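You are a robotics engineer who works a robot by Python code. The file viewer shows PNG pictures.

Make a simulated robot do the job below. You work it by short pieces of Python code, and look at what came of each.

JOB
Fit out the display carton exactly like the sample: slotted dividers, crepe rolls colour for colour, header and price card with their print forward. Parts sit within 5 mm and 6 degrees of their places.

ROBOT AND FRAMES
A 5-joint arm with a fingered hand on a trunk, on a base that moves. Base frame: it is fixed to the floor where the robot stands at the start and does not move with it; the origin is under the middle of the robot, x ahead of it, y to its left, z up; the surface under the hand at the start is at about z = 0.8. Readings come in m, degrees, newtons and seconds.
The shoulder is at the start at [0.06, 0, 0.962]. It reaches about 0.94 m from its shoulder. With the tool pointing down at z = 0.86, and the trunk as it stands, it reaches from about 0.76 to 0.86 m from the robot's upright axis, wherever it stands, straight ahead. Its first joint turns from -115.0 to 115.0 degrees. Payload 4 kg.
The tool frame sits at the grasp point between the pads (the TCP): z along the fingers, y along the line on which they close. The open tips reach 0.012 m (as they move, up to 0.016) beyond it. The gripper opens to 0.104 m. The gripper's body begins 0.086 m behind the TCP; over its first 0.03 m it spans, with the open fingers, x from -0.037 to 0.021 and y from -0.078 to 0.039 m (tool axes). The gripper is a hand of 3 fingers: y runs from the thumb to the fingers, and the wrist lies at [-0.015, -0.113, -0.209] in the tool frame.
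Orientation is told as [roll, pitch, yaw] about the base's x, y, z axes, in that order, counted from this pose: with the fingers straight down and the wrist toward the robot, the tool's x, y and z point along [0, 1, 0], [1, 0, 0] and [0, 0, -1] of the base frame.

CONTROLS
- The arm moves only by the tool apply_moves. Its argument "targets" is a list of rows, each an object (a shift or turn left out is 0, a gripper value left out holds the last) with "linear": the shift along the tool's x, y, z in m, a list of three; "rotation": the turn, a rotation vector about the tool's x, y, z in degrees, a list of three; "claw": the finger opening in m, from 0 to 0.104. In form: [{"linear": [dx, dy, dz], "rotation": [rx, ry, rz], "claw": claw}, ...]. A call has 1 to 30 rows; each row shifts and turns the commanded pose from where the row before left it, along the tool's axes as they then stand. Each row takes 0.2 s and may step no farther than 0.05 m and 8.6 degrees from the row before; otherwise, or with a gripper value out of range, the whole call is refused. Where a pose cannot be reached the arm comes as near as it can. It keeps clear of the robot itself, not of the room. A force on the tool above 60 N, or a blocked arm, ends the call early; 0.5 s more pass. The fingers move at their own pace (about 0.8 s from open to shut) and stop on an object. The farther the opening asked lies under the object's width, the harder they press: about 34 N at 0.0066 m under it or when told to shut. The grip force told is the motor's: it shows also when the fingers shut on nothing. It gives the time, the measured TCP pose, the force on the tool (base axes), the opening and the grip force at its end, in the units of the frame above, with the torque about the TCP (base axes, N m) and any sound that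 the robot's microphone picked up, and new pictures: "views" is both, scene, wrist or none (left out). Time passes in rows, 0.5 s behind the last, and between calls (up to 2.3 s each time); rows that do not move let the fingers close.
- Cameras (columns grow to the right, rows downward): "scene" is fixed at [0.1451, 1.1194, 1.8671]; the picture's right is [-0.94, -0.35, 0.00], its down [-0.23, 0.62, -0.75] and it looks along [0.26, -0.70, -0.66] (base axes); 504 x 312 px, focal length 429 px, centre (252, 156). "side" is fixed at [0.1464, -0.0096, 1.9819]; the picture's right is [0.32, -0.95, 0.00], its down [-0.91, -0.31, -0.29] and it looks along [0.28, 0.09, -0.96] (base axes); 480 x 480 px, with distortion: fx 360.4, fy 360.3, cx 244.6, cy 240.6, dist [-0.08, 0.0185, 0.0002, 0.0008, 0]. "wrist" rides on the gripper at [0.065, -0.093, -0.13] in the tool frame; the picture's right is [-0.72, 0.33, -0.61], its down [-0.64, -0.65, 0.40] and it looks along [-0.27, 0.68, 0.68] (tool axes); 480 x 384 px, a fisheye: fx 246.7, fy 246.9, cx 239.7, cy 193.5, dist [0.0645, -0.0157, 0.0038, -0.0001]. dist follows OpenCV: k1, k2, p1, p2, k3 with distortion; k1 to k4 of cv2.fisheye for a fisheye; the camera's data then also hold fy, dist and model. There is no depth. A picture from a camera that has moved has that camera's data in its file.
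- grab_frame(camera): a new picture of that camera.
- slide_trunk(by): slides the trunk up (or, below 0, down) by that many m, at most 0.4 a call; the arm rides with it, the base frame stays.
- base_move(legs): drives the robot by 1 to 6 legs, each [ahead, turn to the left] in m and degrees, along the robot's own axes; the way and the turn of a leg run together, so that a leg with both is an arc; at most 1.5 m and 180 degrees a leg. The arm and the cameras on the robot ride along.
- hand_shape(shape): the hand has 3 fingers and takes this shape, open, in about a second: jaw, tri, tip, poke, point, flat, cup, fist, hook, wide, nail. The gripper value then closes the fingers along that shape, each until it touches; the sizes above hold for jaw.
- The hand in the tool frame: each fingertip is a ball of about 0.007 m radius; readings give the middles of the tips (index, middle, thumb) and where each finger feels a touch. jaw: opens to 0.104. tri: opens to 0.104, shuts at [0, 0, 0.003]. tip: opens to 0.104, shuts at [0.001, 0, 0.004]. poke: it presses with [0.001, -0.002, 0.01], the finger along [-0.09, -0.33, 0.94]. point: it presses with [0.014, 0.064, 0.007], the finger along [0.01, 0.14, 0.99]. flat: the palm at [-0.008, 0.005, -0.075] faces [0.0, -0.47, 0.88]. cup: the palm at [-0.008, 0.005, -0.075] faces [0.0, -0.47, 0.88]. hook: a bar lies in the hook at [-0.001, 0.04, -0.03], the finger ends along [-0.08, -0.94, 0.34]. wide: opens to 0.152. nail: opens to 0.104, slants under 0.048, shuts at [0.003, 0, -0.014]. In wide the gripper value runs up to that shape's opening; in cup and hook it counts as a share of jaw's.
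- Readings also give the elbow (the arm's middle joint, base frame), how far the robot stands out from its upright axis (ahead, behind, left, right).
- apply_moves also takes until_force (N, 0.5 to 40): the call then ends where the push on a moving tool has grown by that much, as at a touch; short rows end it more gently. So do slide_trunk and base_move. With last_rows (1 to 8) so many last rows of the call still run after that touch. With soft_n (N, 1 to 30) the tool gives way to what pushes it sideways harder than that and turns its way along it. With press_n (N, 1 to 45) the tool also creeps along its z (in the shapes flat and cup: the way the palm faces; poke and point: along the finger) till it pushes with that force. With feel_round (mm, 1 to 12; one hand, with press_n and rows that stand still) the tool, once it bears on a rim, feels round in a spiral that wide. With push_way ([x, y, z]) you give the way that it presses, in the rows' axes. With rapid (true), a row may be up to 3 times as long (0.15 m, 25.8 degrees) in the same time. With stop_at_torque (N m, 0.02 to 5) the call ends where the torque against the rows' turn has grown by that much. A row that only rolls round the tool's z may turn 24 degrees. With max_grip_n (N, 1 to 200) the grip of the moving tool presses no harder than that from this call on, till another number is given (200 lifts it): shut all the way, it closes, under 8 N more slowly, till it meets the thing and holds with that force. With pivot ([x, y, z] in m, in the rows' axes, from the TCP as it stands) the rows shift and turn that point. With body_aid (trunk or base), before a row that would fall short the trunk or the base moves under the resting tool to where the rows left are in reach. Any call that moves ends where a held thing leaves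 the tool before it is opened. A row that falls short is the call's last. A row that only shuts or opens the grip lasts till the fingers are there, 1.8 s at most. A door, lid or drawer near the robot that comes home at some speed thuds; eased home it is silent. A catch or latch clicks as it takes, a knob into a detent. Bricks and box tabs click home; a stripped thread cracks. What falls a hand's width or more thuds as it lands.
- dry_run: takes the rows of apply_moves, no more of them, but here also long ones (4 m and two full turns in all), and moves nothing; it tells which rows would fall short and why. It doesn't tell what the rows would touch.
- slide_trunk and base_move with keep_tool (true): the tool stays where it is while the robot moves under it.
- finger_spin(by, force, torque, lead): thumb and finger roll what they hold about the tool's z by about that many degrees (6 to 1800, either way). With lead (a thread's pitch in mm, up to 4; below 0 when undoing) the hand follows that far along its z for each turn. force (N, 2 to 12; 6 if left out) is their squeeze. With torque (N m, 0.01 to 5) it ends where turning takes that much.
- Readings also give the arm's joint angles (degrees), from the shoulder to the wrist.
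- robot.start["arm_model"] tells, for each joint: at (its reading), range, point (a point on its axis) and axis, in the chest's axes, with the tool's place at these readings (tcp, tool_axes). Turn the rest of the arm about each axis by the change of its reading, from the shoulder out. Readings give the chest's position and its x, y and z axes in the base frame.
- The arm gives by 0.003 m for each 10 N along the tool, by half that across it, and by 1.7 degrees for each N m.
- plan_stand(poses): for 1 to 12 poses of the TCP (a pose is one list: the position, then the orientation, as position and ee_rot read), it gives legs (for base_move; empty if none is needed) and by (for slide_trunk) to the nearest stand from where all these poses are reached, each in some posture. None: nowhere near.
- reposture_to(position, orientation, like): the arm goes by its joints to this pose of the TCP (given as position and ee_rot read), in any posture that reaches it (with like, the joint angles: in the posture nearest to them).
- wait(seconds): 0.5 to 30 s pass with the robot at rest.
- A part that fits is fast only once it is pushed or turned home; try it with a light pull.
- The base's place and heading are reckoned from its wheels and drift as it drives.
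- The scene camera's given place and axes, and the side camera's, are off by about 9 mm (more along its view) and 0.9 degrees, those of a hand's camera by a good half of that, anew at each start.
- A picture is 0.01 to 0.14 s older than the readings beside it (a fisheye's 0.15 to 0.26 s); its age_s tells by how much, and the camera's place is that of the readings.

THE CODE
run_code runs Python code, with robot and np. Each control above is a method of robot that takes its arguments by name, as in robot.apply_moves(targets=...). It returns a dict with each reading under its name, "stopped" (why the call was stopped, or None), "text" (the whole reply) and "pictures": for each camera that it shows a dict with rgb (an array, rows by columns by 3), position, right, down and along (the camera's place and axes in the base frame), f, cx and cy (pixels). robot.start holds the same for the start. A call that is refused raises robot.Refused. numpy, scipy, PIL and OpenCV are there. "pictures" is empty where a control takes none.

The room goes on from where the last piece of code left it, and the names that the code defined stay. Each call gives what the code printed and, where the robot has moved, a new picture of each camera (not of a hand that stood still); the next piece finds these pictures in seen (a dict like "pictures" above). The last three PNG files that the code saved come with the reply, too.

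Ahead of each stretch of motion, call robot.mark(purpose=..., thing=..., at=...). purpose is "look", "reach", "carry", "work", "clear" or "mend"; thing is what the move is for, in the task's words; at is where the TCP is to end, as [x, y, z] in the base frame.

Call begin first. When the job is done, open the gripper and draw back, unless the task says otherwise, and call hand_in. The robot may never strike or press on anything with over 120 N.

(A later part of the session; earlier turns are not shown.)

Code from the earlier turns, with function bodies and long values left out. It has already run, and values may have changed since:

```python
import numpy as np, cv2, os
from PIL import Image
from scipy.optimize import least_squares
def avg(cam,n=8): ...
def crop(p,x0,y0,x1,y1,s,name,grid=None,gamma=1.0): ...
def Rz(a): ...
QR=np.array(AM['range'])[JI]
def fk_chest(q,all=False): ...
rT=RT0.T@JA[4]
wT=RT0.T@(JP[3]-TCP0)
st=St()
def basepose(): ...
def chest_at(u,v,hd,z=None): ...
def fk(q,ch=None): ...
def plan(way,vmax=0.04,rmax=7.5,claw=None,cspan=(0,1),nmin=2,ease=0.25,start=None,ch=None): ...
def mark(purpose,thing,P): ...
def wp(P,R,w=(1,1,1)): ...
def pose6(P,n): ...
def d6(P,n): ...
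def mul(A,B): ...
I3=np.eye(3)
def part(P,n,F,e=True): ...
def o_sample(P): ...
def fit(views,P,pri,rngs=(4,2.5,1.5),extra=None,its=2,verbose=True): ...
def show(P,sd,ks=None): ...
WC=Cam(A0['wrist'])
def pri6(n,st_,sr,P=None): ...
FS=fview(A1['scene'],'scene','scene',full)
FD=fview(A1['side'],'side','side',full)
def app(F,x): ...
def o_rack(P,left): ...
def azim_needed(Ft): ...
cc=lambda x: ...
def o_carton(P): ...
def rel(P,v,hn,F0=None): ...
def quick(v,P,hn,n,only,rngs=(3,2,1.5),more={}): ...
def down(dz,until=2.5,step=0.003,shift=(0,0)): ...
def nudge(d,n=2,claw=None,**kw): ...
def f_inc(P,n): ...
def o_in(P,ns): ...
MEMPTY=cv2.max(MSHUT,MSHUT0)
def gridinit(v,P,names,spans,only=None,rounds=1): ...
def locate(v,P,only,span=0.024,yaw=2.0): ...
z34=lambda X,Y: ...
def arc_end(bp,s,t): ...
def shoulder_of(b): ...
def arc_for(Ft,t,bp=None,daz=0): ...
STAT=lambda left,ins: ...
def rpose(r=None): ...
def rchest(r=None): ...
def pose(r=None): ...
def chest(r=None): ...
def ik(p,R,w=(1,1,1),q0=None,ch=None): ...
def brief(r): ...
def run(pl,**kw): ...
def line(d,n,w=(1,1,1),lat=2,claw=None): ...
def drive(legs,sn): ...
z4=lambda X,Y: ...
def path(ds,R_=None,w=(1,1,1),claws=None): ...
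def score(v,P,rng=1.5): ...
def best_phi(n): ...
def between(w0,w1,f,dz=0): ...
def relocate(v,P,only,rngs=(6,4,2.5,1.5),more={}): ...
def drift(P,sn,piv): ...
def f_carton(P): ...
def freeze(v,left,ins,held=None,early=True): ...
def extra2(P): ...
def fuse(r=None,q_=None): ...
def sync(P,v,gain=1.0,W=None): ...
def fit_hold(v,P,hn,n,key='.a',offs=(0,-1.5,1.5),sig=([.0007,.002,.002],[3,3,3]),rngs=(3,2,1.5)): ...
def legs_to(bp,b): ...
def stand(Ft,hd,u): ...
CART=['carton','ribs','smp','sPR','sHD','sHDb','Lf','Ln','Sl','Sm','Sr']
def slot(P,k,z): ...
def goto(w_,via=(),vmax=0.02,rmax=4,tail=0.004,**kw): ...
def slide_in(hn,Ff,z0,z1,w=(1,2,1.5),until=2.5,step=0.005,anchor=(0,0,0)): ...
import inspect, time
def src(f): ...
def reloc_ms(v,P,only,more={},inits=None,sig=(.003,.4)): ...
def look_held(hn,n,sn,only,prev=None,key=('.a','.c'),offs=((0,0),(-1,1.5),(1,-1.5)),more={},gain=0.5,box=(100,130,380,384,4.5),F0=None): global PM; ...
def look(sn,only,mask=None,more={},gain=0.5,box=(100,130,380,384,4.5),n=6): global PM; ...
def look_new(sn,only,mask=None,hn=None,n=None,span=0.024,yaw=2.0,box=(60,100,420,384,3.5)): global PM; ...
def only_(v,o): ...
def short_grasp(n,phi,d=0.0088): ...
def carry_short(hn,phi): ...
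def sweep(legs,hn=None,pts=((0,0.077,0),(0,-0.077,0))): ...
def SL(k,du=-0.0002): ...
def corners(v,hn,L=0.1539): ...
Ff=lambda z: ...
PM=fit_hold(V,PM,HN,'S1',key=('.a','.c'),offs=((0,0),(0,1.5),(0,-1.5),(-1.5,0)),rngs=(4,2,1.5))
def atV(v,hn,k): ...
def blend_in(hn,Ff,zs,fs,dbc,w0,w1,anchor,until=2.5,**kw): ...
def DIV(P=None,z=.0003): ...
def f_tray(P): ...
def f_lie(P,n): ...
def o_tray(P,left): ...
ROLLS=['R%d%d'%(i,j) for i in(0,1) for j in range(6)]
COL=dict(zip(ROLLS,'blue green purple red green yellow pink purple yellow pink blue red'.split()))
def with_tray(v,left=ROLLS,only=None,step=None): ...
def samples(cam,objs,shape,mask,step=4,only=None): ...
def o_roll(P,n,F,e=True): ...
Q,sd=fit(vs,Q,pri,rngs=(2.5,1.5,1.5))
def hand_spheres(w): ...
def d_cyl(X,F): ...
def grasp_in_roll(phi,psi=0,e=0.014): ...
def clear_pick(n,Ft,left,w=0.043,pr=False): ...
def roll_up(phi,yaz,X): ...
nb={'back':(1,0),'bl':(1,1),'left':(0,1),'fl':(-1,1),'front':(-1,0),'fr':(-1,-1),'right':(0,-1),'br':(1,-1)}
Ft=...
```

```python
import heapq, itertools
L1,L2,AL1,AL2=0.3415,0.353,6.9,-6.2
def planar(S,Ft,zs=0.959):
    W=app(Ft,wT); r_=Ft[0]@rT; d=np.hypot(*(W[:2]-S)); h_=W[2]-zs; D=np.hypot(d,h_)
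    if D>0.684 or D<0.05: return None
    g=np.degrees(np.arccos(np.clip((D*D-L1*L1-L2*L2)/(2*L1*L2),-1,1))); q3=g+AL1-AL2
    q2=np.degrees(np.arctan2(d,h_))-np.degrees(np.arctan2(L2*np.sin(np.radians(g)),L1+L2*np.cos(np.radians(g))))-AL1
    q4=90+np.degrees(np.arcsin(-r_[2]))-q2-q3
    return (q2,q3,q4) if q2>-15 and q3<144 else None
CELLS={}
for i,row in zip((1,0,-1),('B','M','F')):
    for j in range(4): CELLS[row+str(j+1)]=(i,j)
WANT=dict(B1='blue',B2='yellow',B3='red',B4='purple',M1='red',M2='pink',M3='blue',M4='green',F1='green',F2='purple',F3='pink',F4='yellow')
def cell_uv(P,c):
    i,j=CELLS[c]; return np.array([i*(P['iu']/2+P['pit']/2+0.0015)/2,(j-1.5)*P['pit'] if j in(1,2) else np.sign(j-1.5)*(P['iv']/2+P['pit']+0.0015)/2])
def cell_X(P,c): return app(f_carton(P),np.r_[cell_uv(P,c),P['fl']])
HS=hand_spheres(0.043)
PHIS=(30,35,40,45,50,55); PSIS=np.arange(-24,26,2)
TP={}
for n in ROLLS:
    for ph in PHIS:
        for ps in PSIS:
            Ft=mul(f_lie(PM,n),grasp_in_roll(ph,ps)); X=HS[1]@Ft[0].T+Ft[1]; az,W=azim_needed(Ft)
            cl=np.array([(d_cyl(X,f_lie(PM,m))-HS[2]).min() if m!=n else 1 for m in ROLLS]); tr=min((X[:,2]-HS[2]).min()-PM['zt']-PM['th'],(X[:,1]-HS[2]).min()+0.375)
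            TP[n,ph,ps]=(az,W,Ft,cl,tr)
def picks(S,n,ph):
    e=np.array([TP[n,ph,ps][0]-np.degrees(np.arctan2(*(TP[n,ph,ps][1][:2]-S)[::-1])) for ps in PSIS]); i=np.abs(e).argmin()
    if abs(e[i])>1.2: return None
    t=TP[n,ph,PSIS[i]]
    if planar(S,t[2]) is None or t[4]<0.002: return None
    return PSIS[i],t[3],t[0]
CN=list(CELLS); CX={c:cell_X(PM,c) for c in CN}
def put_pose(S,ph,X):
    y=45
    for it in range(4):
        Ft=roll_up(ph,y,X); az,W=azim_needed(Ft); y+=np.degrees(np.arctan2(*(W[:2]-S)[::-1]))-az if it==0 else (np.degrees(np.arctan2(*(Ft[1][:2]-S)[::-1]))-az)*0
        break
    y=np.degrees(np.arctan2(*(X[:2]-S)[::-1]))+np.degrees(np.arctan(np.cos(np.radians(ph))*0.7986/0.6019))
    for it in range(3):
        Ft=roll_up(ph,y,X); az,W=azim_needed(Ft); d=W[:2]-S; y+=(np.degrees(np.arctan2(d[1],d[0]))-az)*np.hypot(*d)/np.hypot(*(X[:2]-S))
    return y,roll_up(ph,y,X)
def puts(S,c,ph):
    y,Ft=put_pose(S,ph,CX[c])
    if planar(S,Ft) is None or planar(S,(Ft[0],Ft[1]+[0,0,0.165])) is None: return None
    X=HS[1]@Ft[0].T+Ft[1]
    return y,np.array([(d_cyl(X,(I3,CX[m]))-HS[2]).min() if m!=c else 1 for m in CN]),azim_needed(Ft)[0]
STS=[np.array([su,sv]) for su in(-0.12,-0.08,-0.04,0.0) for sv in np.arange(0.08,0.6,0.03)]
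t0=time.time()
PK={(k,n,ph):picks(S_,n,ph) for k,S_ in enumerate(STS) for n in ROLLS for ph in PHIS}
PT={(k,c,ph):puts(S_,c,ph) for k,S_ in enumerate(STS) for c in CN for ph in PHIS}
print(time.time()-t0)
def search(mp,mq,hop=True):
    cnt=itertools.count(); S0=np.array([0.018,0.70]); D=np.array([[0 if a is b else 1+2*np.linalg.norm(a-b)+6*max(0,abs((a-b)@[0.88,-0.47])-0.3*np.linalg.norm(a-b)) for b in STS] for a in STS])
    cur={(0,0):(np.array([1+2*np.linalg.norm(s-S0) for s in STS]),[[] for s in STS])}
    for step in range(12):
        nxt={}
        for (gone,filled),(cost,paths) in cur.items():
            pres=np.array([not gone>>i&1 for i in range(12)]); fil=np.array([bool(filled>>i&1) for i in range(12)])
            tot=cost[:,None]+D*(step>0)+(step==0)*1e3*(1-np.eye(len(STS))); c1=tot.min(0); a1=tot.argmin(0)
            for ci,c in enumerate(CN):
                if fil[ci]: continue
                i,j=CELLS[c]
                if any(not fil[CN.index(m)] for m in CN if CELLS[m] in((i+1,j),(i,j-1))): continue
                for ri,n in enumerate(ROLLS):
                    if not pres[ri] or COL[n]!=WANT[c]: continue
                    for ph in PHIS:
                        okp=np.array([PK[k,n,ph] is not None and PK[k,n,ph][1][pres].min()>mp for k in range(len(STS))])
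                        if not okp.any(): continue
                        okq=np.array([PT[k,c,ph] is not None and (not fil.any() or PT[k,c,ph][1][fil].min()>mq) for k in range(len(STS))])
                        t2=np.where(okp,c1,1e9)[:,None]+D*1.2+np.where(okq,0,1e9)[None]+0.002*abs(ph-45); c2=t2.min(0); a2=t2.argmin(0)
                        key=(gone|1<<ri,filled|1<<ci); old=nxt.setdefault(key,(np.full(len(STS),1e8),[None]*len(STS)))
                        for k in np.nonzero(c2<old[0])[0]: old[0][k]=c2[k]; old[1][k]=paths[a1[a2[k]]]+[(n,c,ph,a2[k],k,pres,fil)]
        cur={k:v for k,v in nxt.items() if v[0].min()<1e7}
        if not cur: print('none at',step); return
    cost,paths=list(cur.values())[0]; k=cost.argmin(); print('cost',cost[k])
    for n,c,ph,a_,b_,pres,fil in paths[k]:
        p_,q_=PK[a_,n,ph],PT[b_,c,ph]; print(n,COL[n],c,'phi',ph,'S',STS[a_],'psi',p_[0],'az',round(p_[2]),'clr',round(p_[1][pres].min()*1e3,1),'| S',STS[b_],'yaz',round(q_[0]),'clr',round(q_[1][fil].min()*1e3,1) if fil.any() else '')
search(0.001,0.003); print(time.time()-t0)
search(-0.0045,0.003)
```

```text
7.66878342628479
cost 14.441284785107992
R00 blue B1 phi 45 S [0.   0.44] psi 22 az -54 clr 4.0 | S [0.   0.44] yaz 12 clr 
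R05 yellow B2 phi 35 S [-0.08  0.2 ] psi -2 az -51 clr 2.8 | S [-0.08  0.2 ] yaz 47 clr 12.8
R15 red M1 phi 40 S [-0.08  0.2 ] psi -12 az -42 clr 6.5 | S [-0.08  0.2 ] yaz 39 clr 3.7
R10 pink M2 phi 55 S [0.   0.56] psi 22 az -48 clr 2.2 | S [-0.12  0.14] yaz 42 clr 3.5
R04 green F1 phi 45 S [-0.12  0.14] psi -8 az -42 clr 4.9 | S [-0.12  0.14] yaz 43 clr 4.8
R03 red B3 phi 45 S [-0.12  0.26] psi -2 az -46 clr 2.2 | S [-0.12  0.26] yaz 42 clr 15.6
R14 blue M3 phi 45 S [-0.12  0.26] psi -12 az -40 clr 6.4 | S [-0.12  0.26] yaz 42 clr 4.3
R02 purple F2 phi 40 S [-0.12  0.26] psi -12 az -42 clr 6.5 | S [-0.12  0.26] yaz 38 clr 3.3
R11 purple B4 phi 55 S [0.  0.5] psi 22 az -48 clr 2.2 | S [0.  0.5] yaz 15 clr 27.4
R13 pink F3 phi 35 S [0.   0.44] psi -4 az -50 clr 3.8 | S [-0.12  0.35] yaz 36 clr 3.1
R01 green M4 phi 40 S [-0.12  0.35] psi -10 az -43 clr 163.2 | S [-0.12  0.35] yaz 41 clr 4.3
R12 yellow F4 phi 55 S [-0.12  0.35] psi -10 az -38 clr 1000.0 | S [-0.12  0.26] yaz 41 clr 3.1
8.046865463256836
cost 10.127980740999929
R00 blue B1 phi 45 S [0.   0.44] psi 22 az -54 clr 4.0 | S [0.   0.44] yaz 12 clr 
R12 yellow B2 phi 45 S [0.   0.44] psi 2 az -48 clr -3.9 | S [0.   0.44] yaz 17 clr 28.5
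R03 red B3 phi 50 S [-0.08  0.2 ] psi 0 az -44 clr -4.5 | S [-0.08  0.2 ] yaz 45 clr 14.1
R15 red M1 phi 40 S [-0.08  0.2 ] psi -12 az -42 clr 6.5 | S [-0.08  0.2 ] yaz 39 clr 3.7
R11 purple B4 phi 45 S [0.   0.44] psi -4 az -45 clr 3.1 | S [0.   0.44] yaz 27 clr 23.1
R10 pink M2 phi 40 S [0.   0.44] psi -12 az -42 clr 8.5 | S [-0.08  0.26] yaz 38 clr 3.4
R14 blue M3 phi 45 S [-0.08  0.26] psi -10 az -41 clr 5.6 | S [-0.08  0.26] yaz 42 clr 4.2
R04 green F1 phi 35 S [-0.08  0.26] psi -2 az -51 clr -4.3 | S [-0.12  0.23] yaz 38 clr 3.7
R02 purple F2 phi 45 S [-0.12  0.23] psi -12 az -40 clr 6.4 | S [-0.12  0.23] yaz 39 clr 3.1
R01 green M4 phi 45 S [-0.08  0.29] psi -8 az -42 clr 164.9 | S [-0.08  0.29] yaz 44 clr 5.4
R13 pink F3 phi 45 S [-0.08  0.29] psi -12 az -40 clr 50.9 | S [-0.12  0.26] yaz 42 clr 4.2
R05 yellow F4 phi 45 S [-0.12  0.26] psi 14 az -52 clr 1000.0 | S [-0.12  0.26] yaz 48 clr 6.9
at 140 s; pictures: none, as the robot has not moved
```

```python
HS=hand_spheres(0.042); EE=0.013
def roll_up(phi,yaz,X): return mul((Rz(yaz+90),np.array(X,float)),grasp_in_roll(phi,0,EE))
TP={}
for n in ROLLS:
    for ph in PHIS:
        for ps in PSIS:
            Ft=mul(f_lie(PM,n),grasp_in_roll(ph,ps,EE)); X=HS[1]@Ft[0].T+Ft[1]; az,W=azim_needed(Ft)
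            cl=np.array([(d_cyl(X,f_lie(PM,m))-HS[2]).min() if m!=n else 1 for m in ROLLS]); tr=min((X[:,2]-HS[2]).min()-PM['zt']-PM['th'],(X[:,1]-HS[2]).min()+0.375)
            TP[n,ph,ps]=(az,W,Ft,cl,tr)
def picks(S,n,ph,sk=0):
    e=np.array([TP[n,ph,ps][0]+sk-np.degrees(np.arctan2(*(TP[n,ph,ps][1][:2]-S)[::-1])) for ps in PSIS]); i=np.abs(e).argmin()
    if abs(e[i])>1.2: return None
    t=TP[n,ph,PSIS[i]]
    if planar(S,t[2]) is None or t[4]<0.001: return None
    return PSIS[i],t[3],t[0]
for su0,hd,sk in[(-0.10,60,0),(-0.10,68,0),(-0.10,60,2.5),(-0.10,68,2.5),(-0.085,64,2.5)]:
    STS=[np.array([round(su0+(sv-0.26)/np.tan(np.radians(hd)),3),sv]) for sv in np.arange(0.10,0.56,0.02)]
    PK={(k,n,ph):picks(S_,n,ph,sk) for k,S_ in enumerate(STS) for n in ROLLS for ph in PHIS}
    PT={(k,c,ph):puts(S_,c,ph) for k,S_ in enumerate(STS) for c in CN for ph in PHIS}
    print('=====',su0,hd,sk); search(0.0,0.001)
```

```text
===== -0.1 60 0
cost 11.181738379631417
R00 blue B1 phi 45 S [-0.008  0.42 ] psi 16 az -52 clr 1.8 | S [-0.008  0.42 ] yaz 14 clr 
R05 yellow B2 phi 45 S [-0.135  0.2  ] psi 4 az -48 clr 0.2 | S [-0.135  0.2  ] yaz 43 clr 15.3
R15 red M1 phi 50 S [-0.135  0.2  ] psi -10 az -39 clr 5.8 | S [-0.135  0.2  ] yaz 34 clr 1.1
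R04 green F1 phi 45 S [-0.135  0.2  ] psi -4 az -45 clr 3.5 | S [-0.135  0.2  ] yaz 37 clr 2.4
R10 pink M2 phi 45 S [0.073 0.56 ] psi 16 az -52 clr 1.8 | S [-0.1   0.26] yaz 36 clr 2.2
R03 red B3 phi 45 S [-0.1   0.26] psi 0 az -47 clr 1.9 | S [-0.1   0.26] yaz 42 clr 15.7
R14 blue M3 phi 45 S [-0.1   0.26] psi -12 az -40 clr 6.8 | S [-0.1   0.26] yaz 42 clr 4.4
R02 purple F2 phi 45 S [-0.1   0.26] psi -6 az -44 clr 4.4 | S [-0.1   0.26] yaz 35 clr 1.9
R13 pink F3 phi 55 S [-0.1   0.26] psi -12 az -37 clr 6.2 | S [-0.1   0.26] yaz 35 clr 1.0
R11 purple B4 phi 55 S [0.027 0.48 ] psi 24 az -48 clr 3.4 | S [0.027 0.48 ] yaz 15 clr 27.4
R01 green M4 phi 45 S [-0.077  0.3  ] psi -6 az -44 clr 164.3 | S [-0.077  0.3  ] yaz 43 clr 5.0
R12 yellow F4 phi 55 S [-0.077  0.3  ] psi -12 az -37 clr 1000.0 | S [-0.088  0.28 ] yaz 39 clr 2.4
===== -0.1 68 0
cost 10.91208082517293
R00 blue B1 phi 45 S [-0.027  0.44 ] psi 14 az -52 clr 1.0 | S [-0.027  0.44 ] yaz 13 clr 
R05 yellow B2 phi 40 S [-0.124  0.2  ] psi -2 az -48 clr 2.9 | S [-0.124  0.2  ] yaz 45 clr 14.0
R15 red M1 phi 45 S [-0.124  0.2  ] psi -12 az -40 clr 6.8 | S [-0.124  0.2  ] yaz 37 clr 2.6
R04 green F1 phi 45 S [-0.124  0.2  ] psi -2 az -46 clr 2.6 | S [-0.124  0.2  ] yaz 36 clr 2.3
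R10 pink M2 phi 50 S [0.021 0.56 ] psi 14 az -49 clr 0.1 | S [-0.108  0.24 ] yaz 35 clr 1.5
R03 red B3 phi 45 S [-0.108  0.24 ] psi -2 az -46 clr 2.6 | S [-0.108  0.24 ] yaz 44 clr 14.7
R14 blue M3 phi 45 S [-0.108  0.24 ] psi -14 az -38 clr 7.4 | S [-0.108  0.24 ] yaz 44 clr 5.3
R02 purple F2 phi 45 S [-0.108  0.24 ] psi -10 az -41 clr 6.0 | S [-0.108  0.24 ] yaz 38 clr 2.8
R13 pink F3 phi 50 S [-0.092  0.28 ] psi -12 az -38 clr 6.6 | S [-0.092  0.28 ] yaz 36 clr 1.8
R11 purple B4 phi 55 S [-0.003  0.5  ] psi 20 az -48 clr 1.7 | S [-0.003  0.5  ] yaz 15 clr 27.7
R01 green M4 phi 45 S [-0.084  0.3  ] psi -8 az -42 clr 164.3 | S [-0.084  0.3  ] yaz 43 clr 5.0
R12 yellow F4 phi 55 S [-0.084  0.3  ] psi -12 az -37 clr 1000.0 | S [-0.084  0.3  ] yaz 37 clr 1.5
===== -0.1 60 2.5
cost 9.694999414526112
R00 blue B1 phi 45 S [-0.019  0.4  ] psi 14 az -52 clr 1.0 | S [-0.019  0.4  ] yaz 16 clr 
R05 yellow B2 phi 40 S [-0.135  0.2  ] psi 2 az -50 clr 1.4 | S [-0.135  0.2  ] yaz 45 clr 14.0
R15 red M1 phi 50 S [-0.135  0.2  ] psi -8 az -40 clr 4.8 | S [-0.135  0.2  ] yaz 34 clr 1.1
R04 green F1 phi 45 S [-0.135  0.2  ] psi 0 az -47 clr 1.9 | S [-0.135  0.2  ] yaz 37 clr 2.4
R10 pink M2 phi 50 S [0.039 0.5  ] psi 14 az -49 clr 0.1 | S [-0.112  0.24 ] yaz 35 clr 1.5
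R03 red B3 phi 45 S [-0.112  0.24 ] psi 0 az -47 clr 1.9 | S [-0.112  0.24 ] yaz 44 clr 14.7
R14 blue M3 phi 45 S [-0.112  0.24 ] psi -10 az -41 clr 6.0 | S [-0.112  0.24 ] yaz 44 clr 5.3
R02 purple F2 phi 45 S [-0.112  0.24 ] psi -8 az -42 clr 5.3 | S [-0.112  0.24 ] yaz 38 clr 2.8
R13 pink F3 phi 55 S [-0.112  0.24 ] psi -12 az -37 clr 6.2 | S [-0.112  0.24 ] yaz 37 clr 1.8
R11 purple B4 phi 55 S [0.015 0.46 ] psi 24 az -48 clr 3.4 | S [0.015 0.46 ] yaz 18 clr 26.4
R01 green M4 phi 45 S [-0.088  0.28 ] psi -8 az -42 clr 164.3 | S [-0.088  0.28 ] yaz 45 clr 6.0
R12 yellow F4 phi 55 S [-0.088  0.28 ] psi -12 az -37 clr 1000.0 | S [-0.088  0.28 ] yaz 39 clr 2.4
===== -0.1 68 2.5
cost 9.473169278348326
R00 blue B1 phi 45 S [-0.035  0.42 ] psi 14 az -52 clr 1.0 | S [-0.035  0.42 ] yaz 15 clr 
R05 yellow B2 phi 35 S [-0.108  0.24 ] psi 2 az -54 clr 1.6 | S [-0.108  0.24 ] yaz 43 clr 14.8
R15 red M1 phi 45 S [-0.108  0.24 ] psi -6 az -44 clr 4.4 | S [-0.108  0.24 ] yaz 33 clr 1.1
R04 green F1 phi 40 S [-0.108  0.24 ] psi 2 az -50 clr 1.4 | S [-0.108  0.24 ] yaz 34 clr 2.1
R03 red B3 phi 45 S [-0.108  0.24 ] psi 0 az -47 clr 1.9 | S [-0.108  0.24 ] yaz 44 clr 14.7
R10 pink M2 phi 45 S [0.021 0.56 ] psi 12 az -51 clr 0.2 | S [-0.092  0.28 ] yaz 34 clr 1.5
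R14 blue M3 phi 45 S [-0.092  0.28 ] psi -6 az -44 clr 4.4 | S [-0.092  0.28 ] yaz 40 clr 3.5
R02 purple F2 phi 45 S [-0.092  0.28 ] psi 0 az -47 clr 1.9 | S [-0.092  0.28 ] yaz 33 clr 1.1
R13 pink F3 phi 50 S [-0.092  0.28 ] psi -8 az -40 clr 4.8 | S [-0.092  0.28 ] yaz 36 clr 1.8
R11 purple B4 phi 55 S [-0.011  0.48 ] psi 24 az -48 clr 3.4 | S [-0.011  0.48 ] yaz 17 clr 26.8
R01 green M4 phi 45 S [-0.084  0.3  ] psi -4 az -45 clr 164.3 | S [-0.084  0.3  ] yaz 43 clr 5.0
R12 yellow F4 phi 55 S [-0.084  0.3  ] psi -10 az -38 clr 1000.0 | S [-0.084  0.3  ] yaz 37 clr 1.5
===== -0.085 64 2.5
cost 10.865618312125175
R00 blue B1 phi 45 S [-0.017  0.4  ] psi 14 az -52 clr 1.0 | S [-0.017  0.4  ] yaz 16 clr 
R05 yellow B2 phi 35 S [-0.105  0.22 ] psi 0 az -53 clr 2.4 | S [-0.105  0.22 ] yaz 45 clr 13.9
R15 red M1 phi 45 S [-0.105  0.22 ] psi -6 az -44 clr 4.4 | S [-0.105  0.22 ] yaz 35 clr 1.8
R04 green F1 phi 40 S [-0.105  0.22 ] psi 0 az -49 clr 2.1 | S [-0.105  0.22 ] yaz 36 clr 2.8
R10 pink M2 phi 50 S [0.042 0.52 ] psi 18 az -50 clr 1.7 | S [-0.095  0.24 ] yaz 35 clr 1.5
R03 red B3 phi 45 S [-0.095  0.24 ] psi 2 az -48 clr 1.1 | S [-0.095  0.24 ] yaz 44 clr 14.7
R14 blue M3 phi 45 S [-0.095  0.24 ] psi -10 az -41 clr 6.0 | S [-0.095  0.24 ] yaz 44 clr 5.3
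R02 purple F2 phi 50 S [-0.095  0.24 ] psi -2 az -43 clr 2.3 | S [-0.095  0.24 ] yaz 35 clr 1.2
R13 pink F3 phi 50 S [-0.095  0.24 ] psi -12 az -38 clr 6.6 | S [-0.095  0.24 ] yaz 41 clr 3.6
R11 purple B4 phi 55 S [0.013 0.46 ] psi 24 az -48 clr 3.4 | S [0.013 0.46 ] yaz 18 clr 26.4
R01 green M4 phi 45 S [-0.075  0.28 ] psi -6 az -44 clr 164.3 | S [-0.075  0.28 ] yaz 45 clr 6.0
R12 yellow F4 phi 55 S [-0.075  0.28 ] psi -10 az -38 clr 1000.0 | S [-0.085  0.26 ] yaz 42 clr 3.4
at 140 s; pictures: none, as the robot has not moved
```

```python
TRAY=list(ROLLS); PLACED=[]
_part=part
def part(P,n,F,e=True): return o_roll(P,n,F,e) if n=='RH' else _part(P,n,F,e)
def f_cell(P,c): return mul(mul(f_carton(P),(I3,np.r_[cell_uv(P,c),P['fl']])),pose6(P,'in'+c))
def STAT(left,ins):
    tray,placed=list(TRAY),list(PLACED)
    return lambda P:o_rack(P,left)+o_carton(P)+o_sample(P)+o_in(P,ins)+o_tray(P,tray)+[o for c in placed for o in o_roll(P,c,f_cell(P,c))]
def hand_mask(w,grow=4):
    nm,X,r_=hand_spheres(w); k=np.isin(nm,['index','middle','thumb']); o=WC.adj(d6(PM,'wc')); uv=o.proj(X[k]); rad=r_[k]/np.linalg.norm(X[k]-o.c,axis=1)*WC.f
    m=np.zeros((384,480),np.uint8)
    for (u,v),a_ in zip(uv,rad): cv2.circle(m,(int(u),int(v)),int(a_+grow),1,-1)
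    return np.maximum(m,MEMPTY)
MROLL=hand_mask(0.044)
mark('clear','short slotted divider',pose()[0]+[0,0,0.06])
P_,R_=pose()
r=run(plan([wp(P_+[0,0,0.025],R_),wp(P_+[0,0,0.065],R_)],vmax=0.03,claw=0.03,cspan=(0.5,1)))
V=look('st12',CART,mask=MROLL,more=DIV(z=.002),box=(100,150,400,384,4.2)); V52=V
print(arc_end(basepose(),-0.145,0))
```

```text
t 140.8 | stop - | P [0.443  0.246  0.9328] F [-0.2 -0.6  0.2] grip 0.0287 0.0 q [105.2  17.2 112.2  -2.9  57.5]
   err mm [0.4 0.1 0.7] deg [ 0.1   0.24 -0.1 ] rows 3
reloc [0.78]
v52.x -0.0031(0.0001), v52.y 0.0019(0.0000), v52.z 0.0025(0.0001), v52.a 0.0708(0.0300), v52.b 0.2197(0.0376), v52.c -0.0454(0.0160), inLf.x 0.0004(0.0008), inLf.y -0.0010(0.0008), inLf.z 0.0005(0.0019), inLf.a 0.0871(0.4660), inLf.b -0.1674(0.8667), inLf.c -0.0747(0.3039), inLn.x -0.0001(0.0004), inLn.y -0.0000(0.0020), inLn.z 0.0002(0.0019), inLn.a 0.0102(0.4981), inLn.b 0.6330(0.2390), inLn.c 0.2237(0.2383), inSr.x -0.0009(0.0015), inSr.y 0.0004(0.0007), inSr.z 0.0000(0.0014), inSr.a -0.2804(0.7938), inSr.b -0.2885(1.3997), inSr.c 0.7949(1.1142), inSm.x -0.0007(0.0014), inSm.y 0.0006(0.0007), inSm.z 0.0007(0.0014), inSm.a -0.4553(0.8331), inSm.b -0.7282(1.2129), inSm.c 0.7698(0.9832), inSl.x -0.0034(0.0003), inSl.y 0.0006(0.0003), inSl.z 0.0000(0.0007), inSl.a -0.5549(0.5907), inSl.b 2.9367(0.3038), inSl.c 1.2126(0.3132)
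hand vs plan [-0.4 -0.6 -1.9] [ 0.11  0.02 -0.03]
  commanded - seen [-0.3 -0.1 -0.8]
[-0.1003  0.5294 54.9639]
at 141 s; pictures: scene, wrist, side, c.png
```

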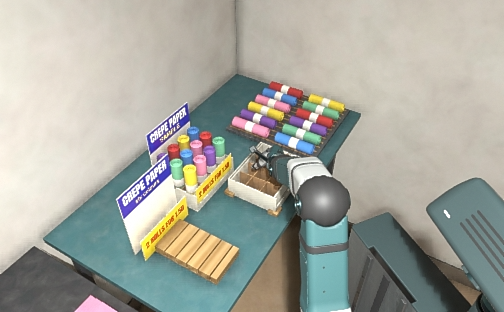

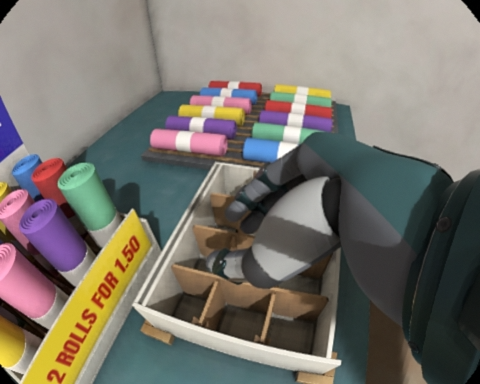

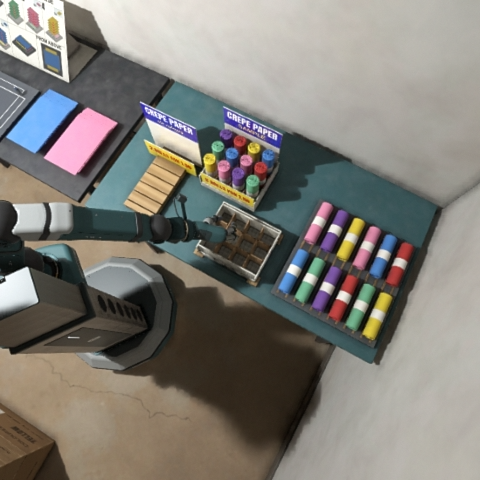

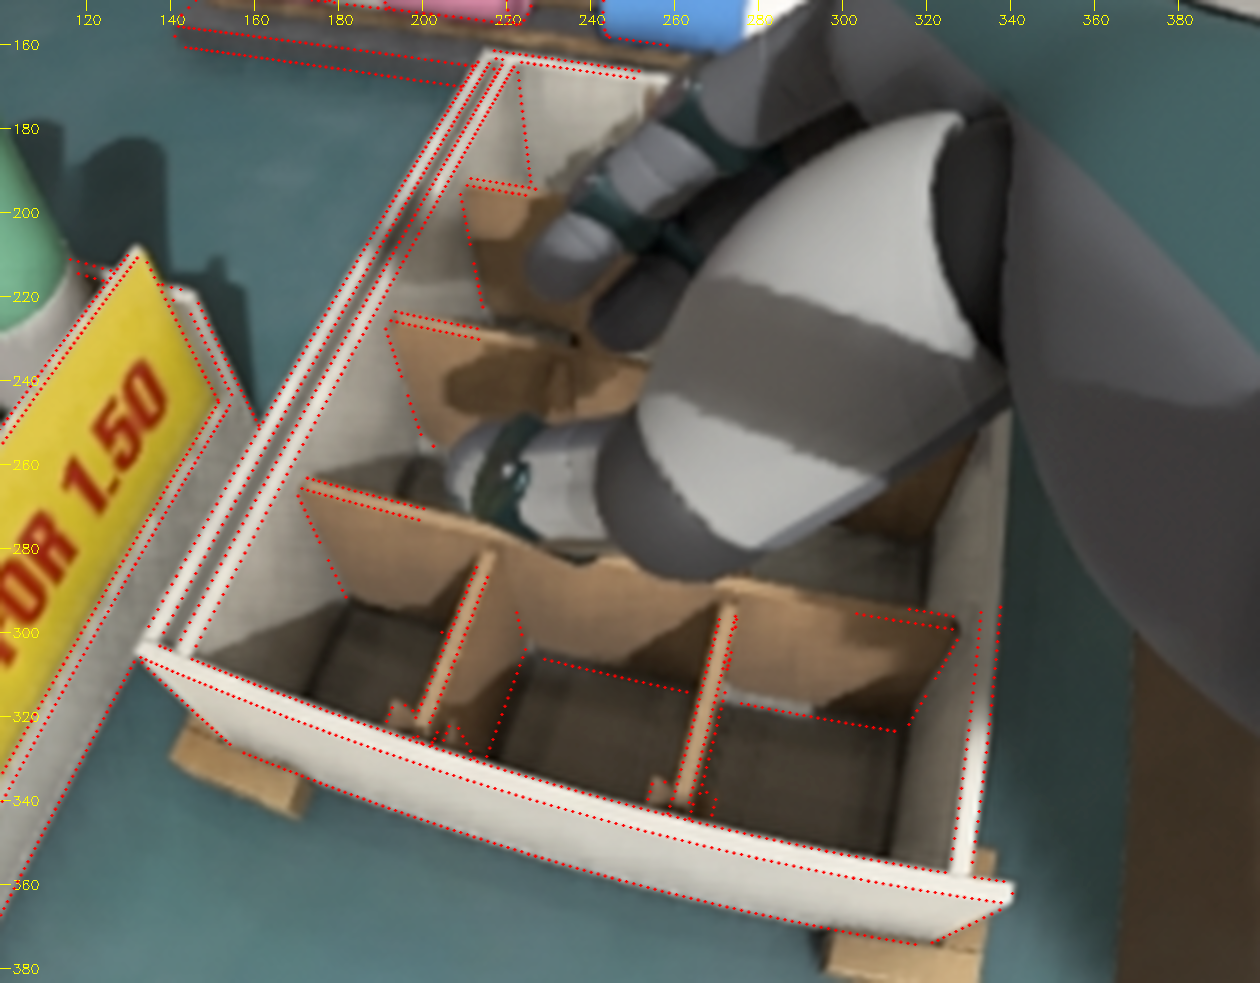

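```python
def roll_hold(phi,sk=0,e=None):
    """roll's frame in the tool frame"""
    e=EE if e is None else e; c,s=np.cos(np.radians(phi)),np.sin(np.radians(phi)); k=np.radians(sk)
    d=np.array([c*np.cos(k),np.sin(k),s*np.cos(k)]); h_=np.array([-s,0,c]); off=0.5*((0.0025*s+0.004*c)+0.003*c)
    R=np.c_[-h_,np.cross(-d,-h_),-d]; return R,np.array([off,0,PM['rl']-e])
def axis_q(Fh,A,D,z0,q0,ch=None):
    """joints that put the held roll's axis point z0 at A with its top toward D"""
    a_=app(Fh,[0,0,z0]); d=Fh[0][:,2]
    def f(q):
        p,R=fk(q,ch); return np.r_[(p+R@a_-A)*100,(R@d-D)*10]
    s=least_squares(f,q0,x_scale=10,xtol=1e-12); 
    if s.cost>1e-6: print('axis_q poor',s.cost)
    return s.x
def pick_q(n,phi,sk=0,ch=None,e=None,lift=0):
    R,g=roll_hold(phi,sk,e); Fh=(R,-R@g); F=f_lie(PM,n); A=app(F,[lift,0,g[2]]); ch=ch or chest()
    d=ch[1].T@(A-ch[0])-[0.06,0,0]; q=axis_q(Fh,A,F[0][:,2],g[2],np.array([-np.degrees(np.arctan2(d[1],d[0])),35,100,-12,58]),ch)
    p,Rt_=fk(q,ch); return q,np.degrees(np.arcsin(Rt_[2,1])),(Rt_,p)
def options(n,ch=None,sks=(0,2.5)):
    for sk in sks:
        for ph in(35,40,45,50,55):
            q,ps,Ft=pick_q(n,ph,sk,ch); print(n,'phi',ph,'sk',sk,'psi',round(ps,1),'q',np.round(q),{k:(float(v[0]),v[1]) for k,v in clear_pick(n,Ft,TRAY).items()})
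options('R00',chest_at(*arc_end(basepose(),-0.145,0)),(0,))
mark('reach','blue crepe roll',app(f_lie(PM,'R00'),[0,0,0.136]))
r=drive([[-0.145,0]],'st13')
ROLLV=lambda:[x for n in TRAY for x in(n,n+'b')]+['tray']
V,_=look_new('st13',CART+ROLLV(),MROLL,span=0.018,yaw=1.5)
options('R00',None,(0,))
```

```text
R00 phi 35 sk 0 psi 7.9 q [111.  42.  89.  -7.  44.] {'R01': (-0.4, 'middle'), 'rail': (10.0, 'thumb')}
R00 phi 40 sk 0 psi 18.8 q [111.  42.  96. -26.  41.] {'R01': (3.5, 'middle'), 'tray': (6.9, 'thumb'), 'rail': (5.7, 'thumb')}
axis_q poor 0.0007708831489477655
R00 phi 45 sk 0 psi 45.6 q [111.  51. 100. -63.  30.] {'tray': (-5.0, 'thumb'), 'rail': (-3.2, 'thumb')}
axis_q poor 0.20471147825439637
R00 phi 50 sk 0 psi 42.8 q [111.  51.  99. -63.  34.] {'R01': (11.2, 'middle'), 'tray': (-3.9, 'arm'), 'rail': (-2.3, 'thumb')}
axis_q poor 0.7269589425926574
R00 phi 55 sk 0 psi 39.4 q [111.  52.  99. -62.  39.] {'R01': (10.1, 'middle'), 'tray': (-5.9, 'arm'), 'rail': (-1.3, 'thumb')}
t 142.5 | stop - | P [0.3619 0.1303 0.9297] F [ 0.   0.5 -0.4] grip 0.0288 0.1 q [105.2  17.2 112.2  -3.   57.3]
planned [-0.1003  0.5294 54.9639] by wheels [-0.0998  0.5305 55.1322]
search [[4.3707, 0.0, -0.0015, 0.0], [4.2927, 0.0, -0.003, 0.5], [4.2859, 0.0, -0.003, 0.0]] median 2.8
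v53 n 1431 / 1550 med|r| 0.16
st13.x 0.0537(0.0001), st13.y 0.0096(0.0001), st13.c -2.9222(0.0114), v53.z -0.0052(0.0001), v53.a 0.1088(0.0166), v53.b 0.1780(0.0213)
score 0.66
  commanded - seen [0. 0. 0.]
base [-0.0988  0.5309 55.0509]
R00 phi 35 sk 0 psi 8.3 q [111.  42.  89.  -7.  43.] {'R01': (-0.2, 'middle'), 'rail': (9.8, 'thumb')}
R00 phi 40 sk 0 psi 19.4 q [111.  43.  96. -27.  41.] {'R01': (3.7, 'middle'), 'tray': (6.6, 'thumb'), 'rail': (5.4, 'thumb')}
axis_q poor 0.0022827276924967306
R00 phi 45 sk 0 psi 45.6 q [111.  52.  99. -63.  30.] {'tray': (-5.0, 'thumb'), 'rail': (-3.2, 'thumb')}
axis_q poor 0.22320931530166657
R00 phi 50 sk 0 psi 42.7 q [111.  52.  99. -63.  34.] {'R01': (11.2, 'middle'), 'tray': (-3.8, 'thumb'), 'rail': (-2.3, 'thumb')}
axis_q poor 0.7614131043461103
R00 phi 55 sk 0 psi 39.3 q [111.  52.  99. -63.  39.] {'R01': (10.1, 'middle'), 'tray': (-5.7, 'arm'), 'rail': (-1.3, 'thumb')}
at 143 s; pictures: scene, wrist, side, c.png
```

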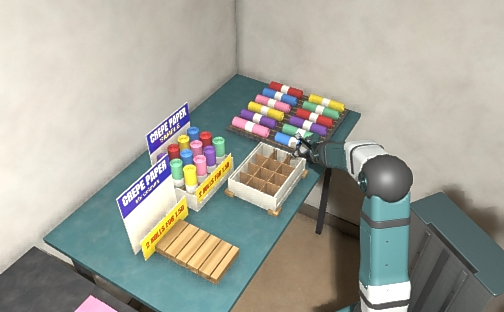

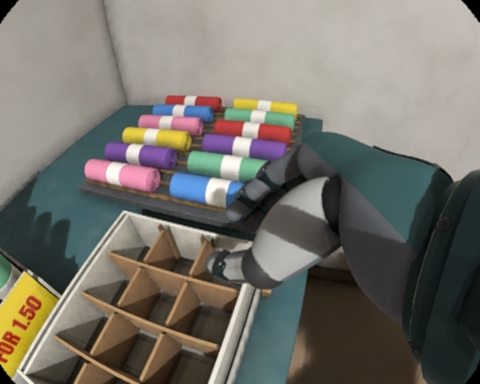

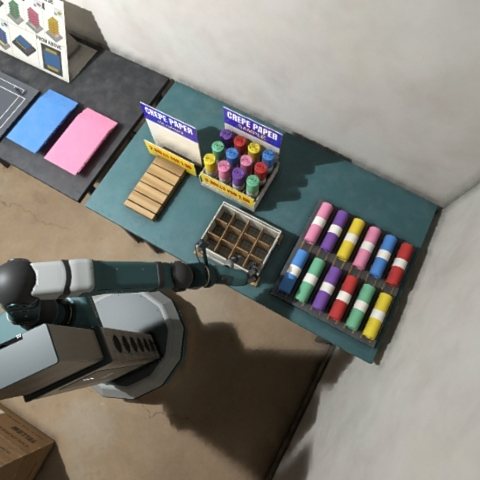

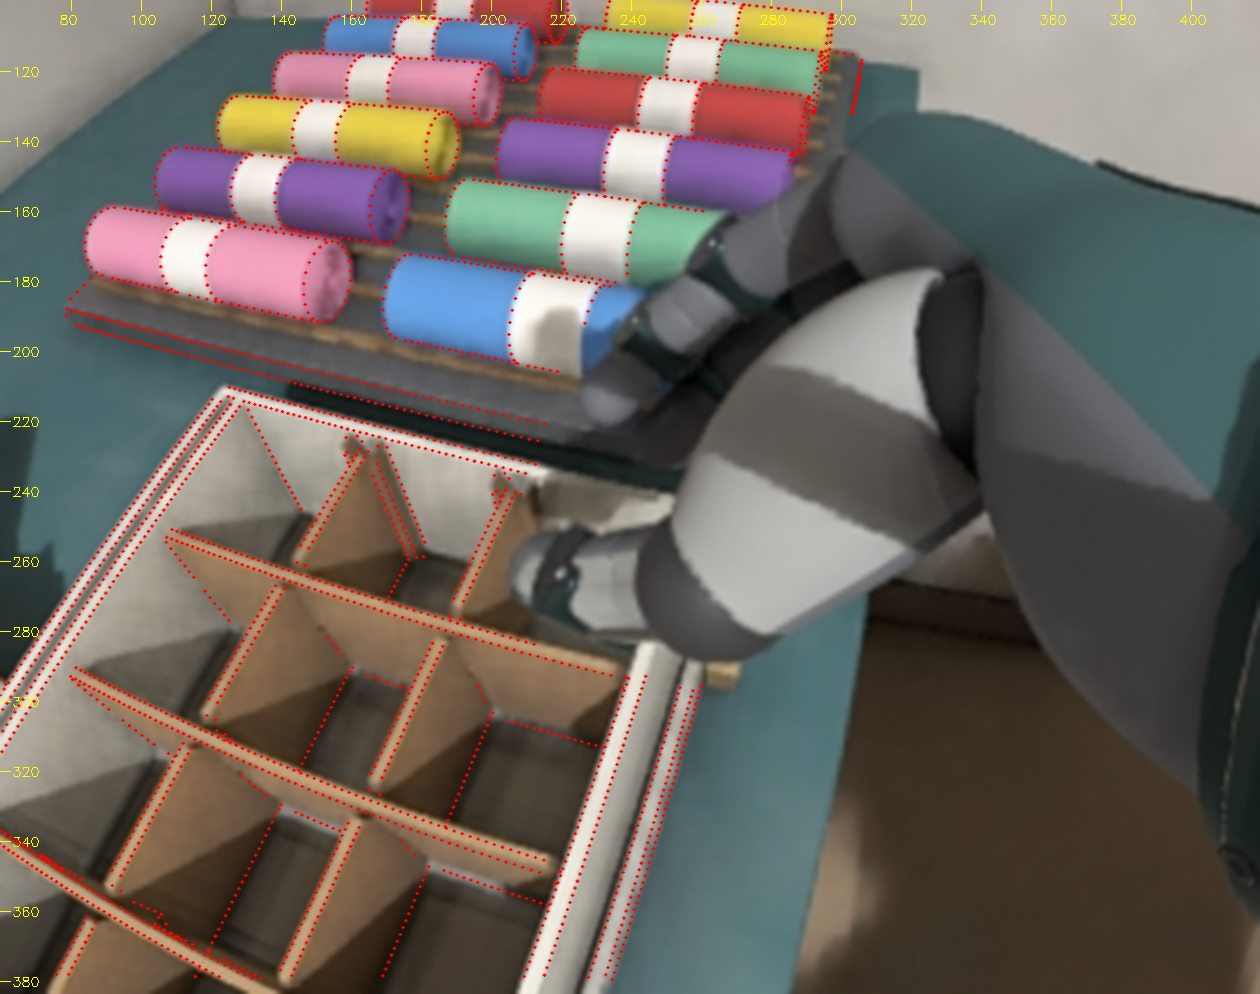

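```python
V53=V
Q,sd=fit([only_(V52,CART),only_(V53,CART)],PM,{**pri6('v52',.003,.5,PM),**pri6('v53',.003,.5,PM),**pri6('cm',[.002,.002,0],[0,0,.5],PM),**DIV(z=.002)},rngs=(2,1.5)); show(Q,sd)
def draw_hand(img,cam,x0,y0,x1,y1,s,name,w=None,Ft=None):
    p,R=pose(); nm,X,r_=hand_spheres(w or st.claw); X=X@R.T+p
    m=np.zeros(((y1-y0)*s,(x1-x0)*s),np.uint8); uv=cam.proj(X); rad=r_/np.linalg.norm(X-cam.c,axis=1)*cam.f
    for (u,v),a_ in zip(uv,rad): cv2.circle(m,(int((u-x0)*s),int((v-y0)*s)),int(a_*s),1,-1)
    im=crop(img,x0,y0,x1,y1,s,None,10,0.6); cs,_=cv2.findContours(m,cv2.RETR_LIST,cv2.CHAIN_APPROX_NONE); cv2.drawContours(im,cs,-1,(255,0,0),1); Image.fromarray(im).save(name)
sd_,_=avg('side',8); sc_,_=avg('scene',8)
draw_hand(sd_,FD['cam'](PM),140,225,280,310,9,'a.png'); draw_hand(sc_,FS['cam'](PM),285,120,400,195,10,'b.png')
```

```text
v52 n 722 / 764 med|r| 0.11
v53 n 822 / 892 med|r| 0.07
v52.x -0.0029(0.0001), v52.y 0.0016(0.0002), v52.z 0.0028(0.0001), v52.a -0.0407(0.0465), v52.b 0.1361(0.0356), v52.c -0.0504(0.0253), v53.x 0.0003(0.0002), v53.y -0.0003(0.0003), v53.z -0.0053(0.0001), v53.a 0.0368(0.0648), v53.b 0.0816(0.0443), v53.c 0.0419(0.0418), cm.x 0.0006(0.0001), cm.y -0.0005(0.0002), cm.c -0.0130(0.0435), inLf.x 0.0018(0.0004), inLf.y -0.0007(0.0003), inLf.z 0.0009(0.0005), inLf.a -0.0153(0.3178), inLf.b -1.5904(0.2601), inLf.c -0.1267(0.2014), inLn.x -0.0003(0.0003), inLn.y -0.0006(0.0005), inLn.z 0.0001(0.0006), inLn.a 0.2643(0.3593), inLn.b 0.7314(0.2158), inLn.c 0.1438(0.1494), inSr.x 0.0002(0.0003), inSr.y 0.0003(0.0004), inSr.z 0.0006(0.0006), inSr.a -0.3674(0.3322), inSr.b -1.1649(0.2360), inSr.c 1.2871(0.1423), inSm.x 0.0009(0.0004), inSm.y 0.0006(0.0005), inSm.z 0.0008(0.0007), inSm.a -0.2445(0.6122), inSm.b -1.7428(0.3642), inSm.c 1.5137(0.1191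), inSl.x -0.0036(0.0001), inSl.y 0.0007(0.0003), inSl.z 0.0007(0.0003), inSl.a -0.1063(0.2553), inSl.b 2.7613(0.1244), inSl.c 1.4152(0.0854)
at 143 s; pictures: a.png, b.png
```

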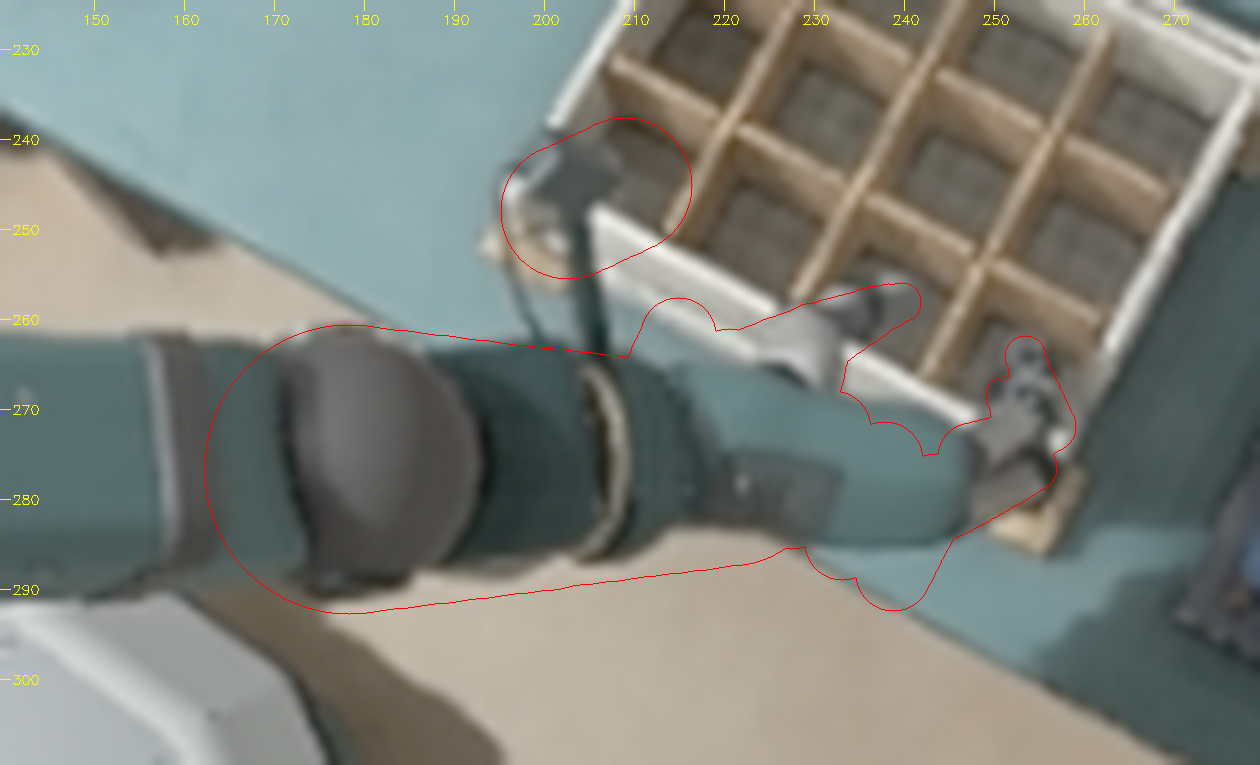

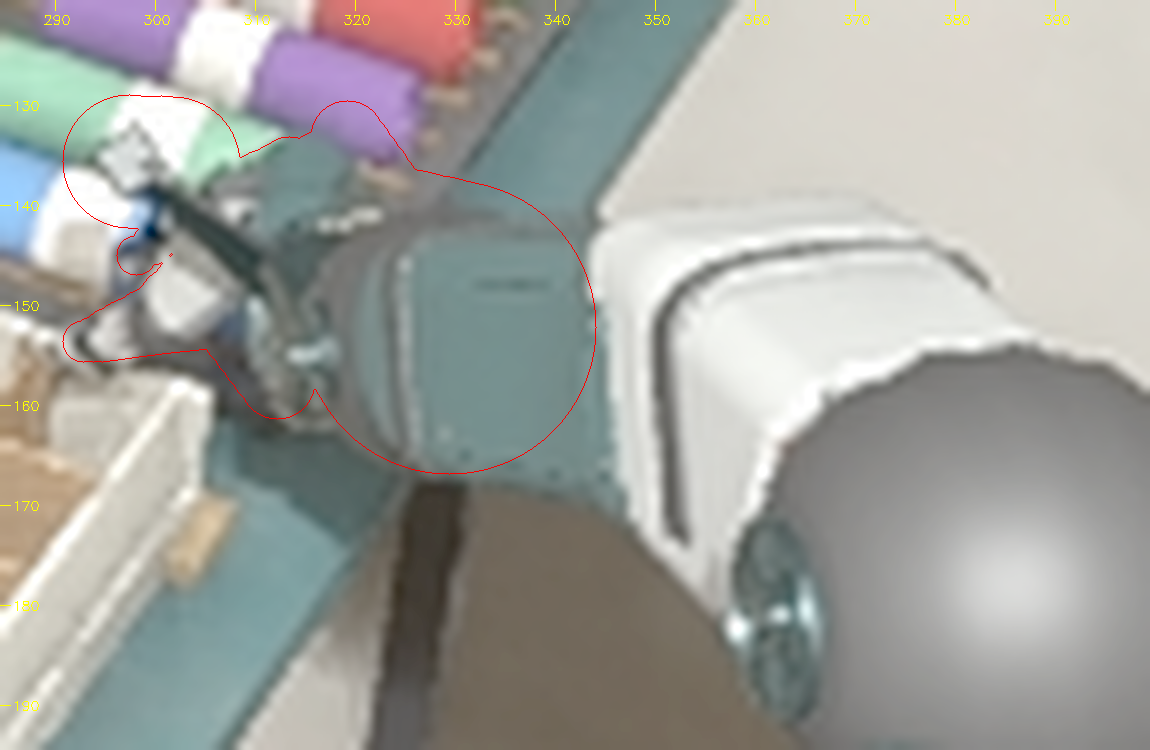

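```python
PM=Q; sync(PM,V53,0.0,V53['W_'])
def hand_spheres(w):
    t=w/2+0.007; S_=[]
    def chain(name,pts,ds=0.004):
        for (a,ra),(b,rb) in zip(pts[:-1],pts[1:]):
            a=np.array(a);b=np.array(b); n=max(2,int(np.linalg.norm(b-a)/ds))
            for f in np.linspace(0,1,n): S_.append((name,a+(b-a)*f,ra+(rb-ra)*f))
    for name,x,dy,k in(('index',0.006,0,0.50),('middle',-0.011,0.0005,0.58)):
        tip=np.array([x,t+dy,0.004]); pip=np.array([x,0.0385+k*(t-0.0135)+dy,-0.026]); dip=tip+(pip-tip)*0.37
        chain(name,[(tip,.007),(dip,.0075),(pip,.0085),((x*1.2,0.029,-0.068),.011)])
    chain('thumb',[((0,-t-0.001,0.003),.007),((0,-t-0.006+0.12*(t-0.018),-0.010),.0085),((0,-0.034-0.5*(t-0.018),-0.045),.013),((0,-0.035,-0.085),.022)])
    for x in(-0.02,0.004): chain('body',[((x,0.022,-0.075),.016),((x,-0.048,-0.12),.019)],0.008)
    chain('arm',[(wT+0.11*rT,.03),(wT+0.07*rT,.034),(wT,.041)],0.012); chain('cam',[((0.065,-0.095,-0.133),.015),((0.01,-0.088,-0.17),.012)],0.01)
    return np.array([s[0] for s in S_]),np.array([s[1] for s in S_]),np.array([s[2] for s in S_])
def d_box(X,F,lo,hi):
    Y=(X-F[1])@F[0]; d=np.maximum(np.array(lo)-Y,Y-np.array(hi)); return np.where((d>0).any(1),np.linalg.norm(np.maximum(d,0),axis=1),d.max(1))
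CB=([-0.0915,-0.1095,0],[0.0915,0.1095,0.0696])
def d_carton(X): return d_box(X,f_carton(PM),*CB)
def clear_pick(n,Ft,left,w=0.043,placed=None):
    nm,X,r_=hand_spheres(w); X=X@Ft[0].T+Ft[1]; out={}
    def add(k,d): d=d-r_; i=d.argmin(); out[k]=(d[i],nm[i])
    for m in left:
        if m!=n: add(m,d_cyl(X,f_lie(PM,m)))
    add('tray',X[:,2]-PM['zt']-PM['th']); c=f_lie(PM,n)[1]; add('rail',np.hypot(np.abs(X[:,1]-c[1])-0.015,X[:,2]-(PM['zt']+PM['th']+0.005))-0.003)
    add('wall',X[:,1]+0.385); add('carton',d_carton(X))
    for c in (PLACED if placed is None else placed): add(c,d_cyl(X,f_cell(PM,c)))
    return {k:(round(v[0]*1e3,1),str(v[1])) for k,v in out.items() if v[0]<(0.03 if k[0] in 'cBMF' else 0.012)}
options('R00',None,(0,))
HS=hand_spheres(0.042)
print('col-1 clearance for back-row picks')
for n in('R10','R11','R12','R01'):
    for ph in(30,40,50):
        print(n,ph,[(ps,round(azim_needed(F_)[0]),min([float(v[0]) for k,v in clear_pick(n,F_,[],placed=CN).items() if k[0] in 'cBMF']+[99])) for ps in(-20,-10,0,10,20) for F_ in [mul(f_lie(PM,n),grasp_in_roll(ph,ps,EE))]])
```

```text
commanded - seen [ 0. -0.  0.]
R00 phi 35 sk 0 psi 8.6 q [111.  42.  90.  -8.  43.] {'R01': (-0.1, 'middle'), 'tray': (11.9, 'thumb'), 'rail': (9.7, 'thumb')}
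R00 phi 40 sk 0 psi 19.9 q [111.  43.  96. -28.  41.] {'R01': (4.0, 'middle'), 'tray': (6.3, 'thumb'), 'rail': (5.2, 'thumb'), 'carton': (25.9, 'thumb')}
axis_q poor 0.0032541524211530427
R00 phi 45 sk 0 psi 45.7 q [111.  52.  99. -63.  30.] {'tray': (-5.0, 'thumb'), 'rail': (-3.2, 'thumb'), 'carton': (2.9, 'cam')}
axis_q poor 0.23204270200852967
R00 phi 50 sk 0 psi 42.9 q [111.  52.  99. -63.  34.] {'R01': (11.3, 'middle'), 'tray': (-3.9, 'thumb'), 'rail': (-2.4, 'thumb'), 'carton': (4.5, 'cam')}
axis_q poor 0.7776256875630334
R00 phi 55 sk 0 psi 39.5 q [111.  53.  99. -63.  39.] {'R01': (10.2, 'middle'), 'tray': (-5.4, 'arm'), 'rail': (-1.3, 'thumb'), 'carton': (7.6, 'cam')}
col-1 clearance for back-row picks
R10 30 [(-20, -39, 99), (-10, -50, 27.6), (0, -56, 1.2), (10, -61, -23.5), (20, -63, -33.1)]
R10 40 [(-20, -35, 99), (-10, -43, 9.7), (0, -49, -17.8), (10, -54, -40.7), (20, -56, -48.6)]
R10 50 [(-20, -32, 17.3), (-10, -39, -9.6), (0, -44, -32.6), (10, -48, -45.0), (20, -50, -38.2)]
R11 30 [(-20, -39, 99), (-10, -50, 99), (0, -56, 99), (10, -61, 3.4), (20, -63, -30.9)]
R11 40 [(-20, -35, 99), (-10, -43, 99), (0, -49, 24.3), (10, -54, -7.5), (20, -56, -29.1)]
R11 50 [(-20, -32, 99), (-10, -39, 99), (0, -44, 12.6), (10, -48, -7.8), (20, -50, -23.4)]
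R12 30 [(-20, -39, 99), (-10, -50, 99), (0, -56, 99), (10, -61, 99), (20, -63, 19.0)]
R12 40 [(-20, -35, 99), (-10, -43, 99), (0, -49, 99), (10, -54, 99), (20, -56, 27.3)]
R12 50 [(-20, -32, 99), (-10, -39, 99), (0, -44, 99), (10, -48, 99), (20, -50, 99)]
R01 30 [(-20, -39, 99), (-10, -50, 99), (0, -56, 99), (10, -61, 99), (20, -63, 13.6)]
R01 40 [(-20, -35, 99), (-10, -43, 99), (0, -49, 99), (10, -54, 99), (20, -56, 29.5)]
R01 50 [(-20, -32, 99), (-10, -39, 99), (0, -44, 99), (10, -48, 99), (20, -50, 99)]
at 143 s; pictures: none, as the robot has not moved
```

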